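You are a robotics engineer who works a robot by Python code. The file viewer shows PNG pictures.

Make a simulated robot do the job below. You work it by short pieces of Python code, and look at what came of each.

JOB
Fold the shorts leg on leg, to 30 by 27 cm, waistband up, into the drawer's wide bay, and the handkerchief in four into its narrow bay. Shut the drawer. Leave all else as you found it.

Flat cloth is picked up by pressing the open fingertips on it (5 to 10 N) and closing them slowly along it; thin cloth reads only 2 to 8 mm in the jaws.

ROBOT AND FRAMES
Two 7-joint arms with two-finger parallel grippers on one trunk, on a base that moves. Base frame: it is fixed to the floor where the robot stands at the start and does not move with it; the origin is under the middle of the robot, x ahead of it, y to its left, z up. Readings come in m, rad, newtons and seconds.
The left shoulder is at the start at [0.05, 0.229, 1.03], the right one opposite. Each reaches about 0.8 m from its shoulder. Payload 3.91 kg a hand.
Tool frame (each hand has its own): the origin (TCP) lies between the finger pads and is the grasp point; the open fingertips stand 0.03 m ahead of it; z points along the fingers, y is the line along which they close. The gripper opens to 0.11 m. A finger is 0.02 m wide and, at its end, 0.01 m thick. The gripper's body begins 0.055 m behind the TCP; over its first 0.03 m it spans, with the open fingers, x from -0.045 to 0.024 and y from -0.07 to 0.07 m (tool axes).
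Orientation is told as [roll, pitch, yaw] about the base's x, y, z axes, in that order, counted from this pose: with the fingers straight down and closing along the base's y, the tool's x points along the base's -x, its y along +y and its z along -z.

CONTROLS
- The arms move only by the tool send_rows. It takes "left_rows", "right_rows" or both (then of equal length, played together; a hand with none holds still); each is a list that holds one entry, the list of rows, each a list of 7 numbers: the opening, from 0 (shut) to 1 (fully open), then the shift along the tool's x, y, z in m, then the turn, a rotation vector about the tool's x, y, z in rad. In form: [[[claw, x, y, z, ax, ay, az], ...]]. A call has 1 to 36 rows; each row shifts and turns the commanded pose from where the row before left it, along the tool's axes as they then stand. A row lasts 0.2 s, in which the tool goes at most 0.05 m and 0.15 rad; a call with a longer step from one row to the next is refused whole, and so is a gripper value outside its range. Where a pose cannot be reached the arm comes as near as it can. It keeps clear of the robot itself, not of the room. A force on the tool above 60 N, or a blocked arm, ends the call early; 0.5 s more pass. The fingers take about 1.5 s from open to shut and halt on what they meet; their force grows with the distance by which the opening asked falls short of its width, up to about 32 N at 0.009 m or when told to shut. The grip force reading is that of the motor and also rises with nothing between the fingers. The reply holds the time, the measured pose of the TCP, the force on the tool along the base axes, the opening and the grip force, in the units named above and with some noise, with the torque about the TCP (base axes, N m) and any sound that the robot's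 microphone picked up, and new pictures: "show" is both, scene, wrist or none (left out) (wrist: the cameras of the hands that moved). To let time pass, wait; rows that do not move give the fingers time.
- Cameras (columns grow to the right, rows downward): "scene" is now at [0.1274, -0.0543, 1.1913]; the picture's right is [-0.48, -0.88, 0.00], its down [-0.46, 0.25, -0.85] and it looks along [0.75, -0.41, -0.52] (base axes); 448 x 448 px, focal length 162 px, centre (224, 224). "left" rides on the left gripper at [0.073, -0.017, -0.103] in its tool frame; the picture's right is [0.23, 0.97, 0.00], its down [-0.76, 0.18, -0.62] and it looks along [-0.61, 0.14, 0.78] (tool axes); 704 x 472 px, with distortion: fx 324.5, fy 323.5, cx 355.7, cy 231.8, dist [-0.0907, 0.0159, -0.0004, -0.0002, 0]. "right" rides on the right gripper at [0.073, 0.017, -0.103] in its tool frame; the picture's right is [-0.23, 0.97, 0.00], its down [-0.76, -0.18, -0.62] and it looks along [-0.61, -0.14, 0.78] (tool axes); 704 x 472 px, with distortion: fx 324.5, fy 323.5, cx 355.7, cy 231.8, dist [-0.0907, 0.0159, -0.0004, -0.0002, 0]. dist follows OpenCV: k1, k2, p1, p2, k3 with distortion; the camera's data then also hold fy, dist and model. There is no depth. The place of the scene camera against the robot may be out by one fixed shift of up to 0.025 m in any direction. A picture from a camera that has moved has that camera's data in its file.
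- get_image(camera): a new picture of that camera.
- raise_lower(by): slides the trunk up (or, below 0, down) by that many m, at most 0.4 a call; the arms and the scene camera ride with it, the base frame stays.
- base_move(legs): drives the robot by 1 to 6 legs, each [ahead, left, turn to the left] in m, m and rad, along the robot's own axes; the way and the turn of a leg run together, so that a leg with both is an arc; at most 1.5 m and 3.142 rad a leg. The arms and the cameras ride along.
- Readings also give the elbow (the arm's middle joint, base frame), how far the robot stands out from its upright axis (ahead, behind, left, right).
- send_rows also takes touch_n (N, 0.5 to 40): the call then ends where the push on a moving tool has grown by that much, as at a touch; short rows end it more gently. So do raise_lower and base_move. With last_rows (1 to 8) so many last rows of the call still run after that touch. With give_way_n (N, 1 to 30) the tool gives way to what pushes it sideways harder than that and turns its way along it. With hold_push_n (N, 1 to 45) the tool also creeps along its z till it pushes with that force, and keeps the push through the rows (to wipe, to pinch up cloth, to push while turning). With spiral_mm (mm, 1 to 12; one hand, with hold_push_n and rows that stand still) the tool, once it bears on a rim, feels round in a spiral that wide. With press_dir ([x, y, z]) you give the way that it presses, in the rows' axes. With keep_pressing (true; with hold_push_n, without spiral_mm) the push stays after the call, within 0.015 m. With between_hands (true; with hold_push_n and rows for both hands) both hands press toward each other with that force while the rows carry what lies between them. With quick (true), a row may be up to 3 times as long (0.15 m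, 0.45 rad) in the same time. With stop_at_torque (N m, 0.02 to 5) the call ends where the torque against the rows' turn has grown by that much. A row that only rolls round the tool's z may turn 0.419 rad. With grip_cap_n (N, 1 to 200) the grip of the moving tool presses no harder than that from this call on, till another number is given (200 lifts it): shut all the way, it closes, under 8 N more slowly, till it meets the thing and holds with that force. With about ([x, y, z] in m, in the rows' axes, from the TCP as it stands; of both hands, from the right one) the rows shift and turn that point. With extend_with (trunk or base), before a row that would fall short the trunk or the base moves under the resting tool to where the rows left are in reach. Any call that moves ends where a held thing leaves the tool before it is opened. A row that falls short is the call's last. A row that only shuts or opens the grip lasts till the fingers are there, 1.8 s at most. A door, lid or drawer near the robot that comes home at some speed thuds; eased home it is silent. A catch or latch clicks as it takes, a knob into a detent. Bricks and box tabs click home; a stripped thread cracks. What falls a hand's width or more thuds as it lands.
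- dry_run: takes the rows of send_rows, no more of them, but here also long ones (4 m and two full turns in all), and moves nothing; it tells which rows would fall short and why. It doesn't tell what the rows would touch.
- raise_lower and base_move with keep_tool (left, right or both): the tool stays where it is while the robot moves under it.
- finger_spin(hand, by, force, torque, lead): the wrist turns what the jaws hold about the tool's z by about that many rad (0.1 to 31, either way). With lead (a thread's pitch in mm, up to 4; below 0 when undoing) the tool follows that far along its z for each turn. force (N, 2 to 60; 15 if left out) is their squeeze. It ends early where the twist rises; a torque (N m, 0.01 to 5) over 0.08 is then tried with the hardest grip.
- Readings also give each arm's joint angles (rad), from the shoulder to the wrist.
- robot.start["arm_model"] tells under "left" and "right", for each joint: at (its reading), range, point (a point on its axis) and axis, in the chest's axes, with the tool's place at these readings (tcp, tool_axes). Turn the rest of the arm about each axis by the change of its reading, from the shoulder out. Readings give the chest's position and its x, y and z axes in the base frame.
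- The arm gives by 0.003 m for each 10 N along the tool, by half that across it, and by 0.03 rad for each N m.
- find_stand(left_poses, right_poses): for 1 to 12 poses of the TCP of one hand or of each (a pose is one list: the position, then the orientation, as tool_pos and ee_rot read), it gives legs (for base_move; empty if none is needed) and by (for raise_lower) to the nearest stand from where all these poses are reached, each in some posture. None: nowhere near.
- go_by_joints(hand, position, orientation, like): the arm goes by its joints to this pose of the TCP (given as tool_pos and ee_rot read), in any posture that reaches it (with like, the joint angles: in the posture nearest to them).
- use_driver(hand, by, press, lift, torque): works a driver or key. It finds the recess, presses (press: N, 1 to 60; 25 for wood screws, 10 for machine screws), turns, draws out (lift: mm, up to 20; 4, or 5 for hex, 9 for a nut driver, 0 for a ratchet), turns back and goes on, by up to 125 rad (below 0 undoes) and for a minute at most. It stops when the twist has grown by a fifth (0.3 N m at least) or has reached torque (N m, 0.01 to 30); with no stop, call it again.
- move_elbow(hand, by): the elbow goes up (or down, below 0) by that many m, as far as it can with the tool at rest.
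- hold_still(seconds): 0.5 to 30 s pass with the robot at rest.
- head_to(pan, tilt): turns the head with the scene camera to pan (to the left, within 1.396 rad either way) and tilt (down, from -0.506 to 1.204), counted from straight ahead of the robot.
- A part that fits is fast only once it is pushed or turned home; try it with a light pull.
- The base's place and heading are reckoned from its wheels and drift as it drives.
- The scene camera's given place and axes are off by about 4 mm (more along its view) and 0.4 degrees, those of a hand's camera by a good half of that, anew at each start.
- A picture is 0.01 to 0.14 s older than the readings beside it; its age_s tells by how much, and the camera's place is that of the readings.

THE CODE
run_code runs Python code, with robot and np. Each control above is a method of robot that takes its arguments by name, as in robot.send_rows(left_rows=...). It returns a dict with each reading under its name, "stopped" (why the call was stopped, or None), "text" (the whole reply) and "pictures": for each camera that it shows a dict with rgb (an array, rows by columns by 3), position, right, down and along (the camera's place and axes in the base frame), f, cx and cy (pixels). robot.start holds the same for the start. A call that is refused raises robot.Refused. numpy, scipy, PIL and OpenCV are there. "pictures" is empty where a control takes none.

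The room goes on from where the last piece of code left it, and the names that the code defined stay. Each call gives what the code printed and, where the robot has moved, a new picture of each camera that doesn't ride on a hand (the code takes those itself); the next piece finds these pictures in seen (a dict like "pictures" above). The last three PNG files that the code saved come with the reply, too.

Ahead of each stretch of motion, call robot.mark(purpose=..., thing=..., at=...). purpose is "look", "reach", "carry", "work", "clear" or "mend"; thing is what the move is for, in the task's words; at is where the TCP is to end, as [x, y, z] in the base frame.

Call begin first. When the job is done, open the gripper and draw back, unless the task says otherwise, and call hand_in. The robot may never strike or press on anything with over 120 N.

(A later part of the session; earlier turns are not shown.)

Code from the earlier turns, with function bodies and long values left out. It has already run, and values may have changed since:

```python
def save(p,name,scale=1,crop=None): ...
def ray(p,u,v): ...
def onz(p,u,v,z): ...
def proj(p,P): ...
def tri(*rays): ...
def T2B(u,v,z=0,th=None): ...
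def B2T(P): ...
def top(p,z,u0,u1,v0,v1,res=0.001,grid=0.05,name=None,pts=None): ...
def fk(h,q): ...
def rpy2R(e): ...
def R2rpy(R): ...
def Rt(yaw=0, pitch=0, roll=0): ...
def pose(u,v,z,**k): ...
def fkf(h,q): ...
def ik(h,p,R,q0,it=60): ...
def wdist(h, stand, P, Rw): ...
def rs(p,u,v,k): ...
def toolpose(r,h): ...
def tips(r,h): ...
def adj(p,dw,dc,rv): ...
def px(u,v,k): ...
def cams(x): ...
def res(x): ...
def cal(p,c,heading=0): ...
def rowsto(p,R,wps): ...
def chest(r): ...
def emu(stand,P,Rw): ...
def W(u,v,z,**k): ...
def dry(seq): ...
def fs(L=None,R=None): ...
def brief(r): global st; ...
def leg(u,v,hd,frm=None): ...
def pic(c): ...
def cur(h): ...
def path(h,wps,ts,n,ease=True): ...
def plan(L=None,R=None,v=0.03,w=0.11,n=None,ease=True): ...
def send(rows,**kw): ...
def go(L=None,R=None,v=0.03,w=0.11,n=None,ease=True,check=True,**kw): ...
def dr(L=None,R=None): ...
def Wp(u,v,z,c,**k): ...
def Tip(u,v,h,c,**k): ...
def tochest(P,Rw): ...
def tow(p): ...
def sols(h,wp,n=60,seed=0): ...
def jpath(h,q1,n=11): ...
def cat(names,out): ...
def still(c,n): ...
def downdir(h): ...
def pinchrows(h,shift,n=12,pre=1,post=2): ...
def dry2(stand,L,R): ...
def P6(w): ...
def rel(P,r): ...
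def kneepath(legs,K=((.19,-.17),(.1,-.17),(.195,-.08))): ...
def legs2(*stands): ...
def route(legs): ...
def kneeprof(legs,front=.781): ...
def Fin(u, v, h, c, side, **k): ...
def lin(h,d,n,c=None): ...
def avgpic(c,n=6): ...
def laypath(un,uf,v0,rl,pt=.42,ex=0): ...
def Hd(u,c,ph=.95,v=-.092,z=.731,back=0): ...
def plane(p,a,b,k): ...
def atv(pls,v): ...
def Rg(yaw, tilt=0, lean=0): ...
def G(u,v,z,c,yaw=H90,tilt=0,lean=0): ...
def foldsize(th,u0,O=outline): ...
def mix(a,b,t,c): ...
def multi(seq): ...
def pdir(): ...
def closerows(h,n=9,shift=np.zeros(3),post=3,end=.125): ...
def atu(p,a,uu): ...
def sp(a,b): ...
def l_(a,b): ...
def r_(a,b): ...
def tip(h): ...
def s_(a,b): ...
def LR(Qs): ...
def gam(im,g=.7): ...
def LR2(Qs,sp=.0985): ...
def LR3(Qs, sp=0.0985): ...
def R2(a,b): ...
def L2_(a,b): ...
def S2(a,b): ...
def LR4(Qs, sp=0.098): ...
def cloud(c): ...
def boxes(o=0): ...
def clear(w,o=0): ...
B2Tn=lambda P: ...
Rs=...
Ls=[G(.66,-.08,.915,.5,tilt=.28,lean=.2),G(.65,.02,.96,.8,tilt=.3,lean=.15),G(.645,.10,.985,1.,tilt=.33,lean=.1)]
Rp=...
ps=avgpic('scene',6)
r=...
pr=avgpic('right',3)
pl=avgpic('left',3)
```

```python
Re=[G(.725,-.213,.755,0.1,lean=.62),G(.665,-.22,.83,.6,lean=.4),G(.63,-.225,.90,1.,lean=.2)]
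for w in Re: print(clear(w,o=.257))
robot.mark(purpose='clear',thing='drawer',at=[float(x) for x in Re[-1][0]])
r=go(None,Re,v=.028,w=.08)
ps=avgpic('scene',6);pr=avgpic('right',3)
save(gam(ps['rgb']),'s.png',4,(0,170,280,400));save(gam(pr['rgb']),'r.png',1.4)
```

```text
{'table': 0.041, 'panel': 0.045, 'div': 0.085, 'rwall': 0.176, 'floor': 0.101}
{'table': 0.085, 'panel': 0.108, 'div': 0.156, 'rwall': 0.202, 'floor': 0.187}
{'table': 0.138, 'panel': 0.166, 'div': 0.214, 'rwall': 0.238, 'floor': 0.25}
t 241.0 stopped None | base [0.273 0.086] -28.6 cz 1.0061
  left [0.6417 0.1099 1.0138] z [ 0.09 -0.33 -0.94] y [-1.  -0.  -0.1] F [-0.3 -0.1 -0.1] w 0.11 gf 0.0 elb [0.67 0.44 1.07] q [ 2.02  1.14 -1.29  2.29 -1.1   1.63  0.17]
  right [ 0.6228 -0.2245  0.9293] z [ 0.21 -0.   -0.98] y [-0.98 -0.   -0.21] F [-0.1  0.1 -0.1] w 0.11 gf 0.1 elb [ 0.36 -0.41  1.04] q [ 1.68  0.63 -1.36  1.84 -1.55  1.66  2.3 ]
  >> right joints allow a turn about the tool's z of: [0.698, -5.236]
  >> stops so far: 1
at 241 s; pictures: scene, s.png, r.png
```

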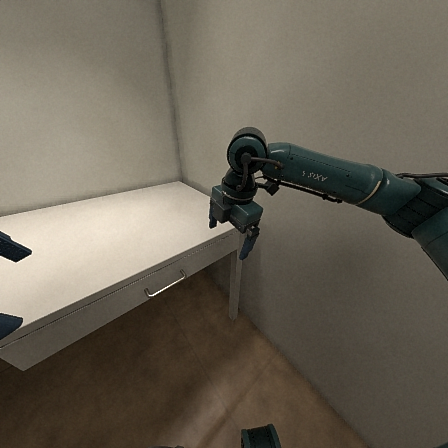

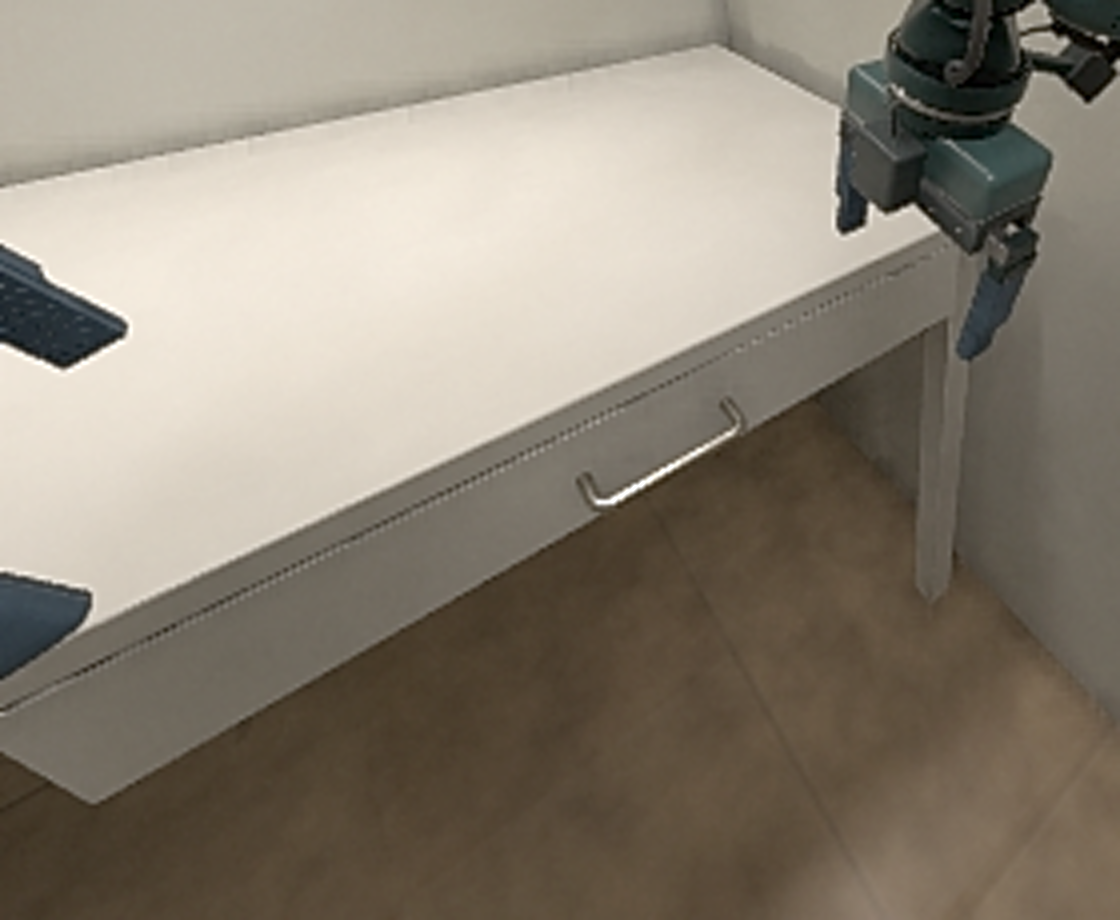

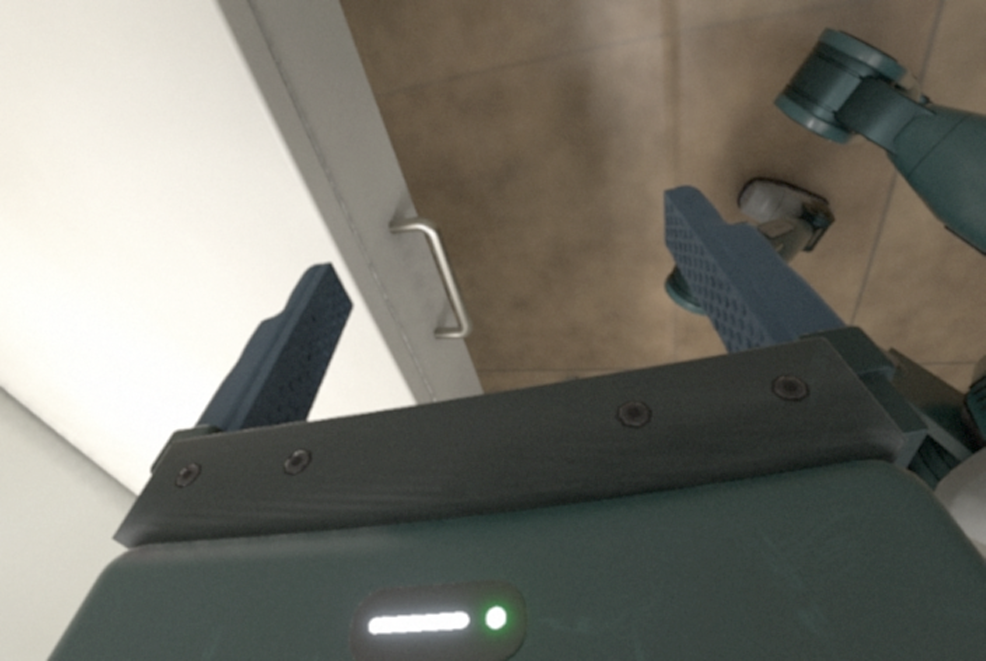

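Request:
hand_in()

```text
Handed in.
```

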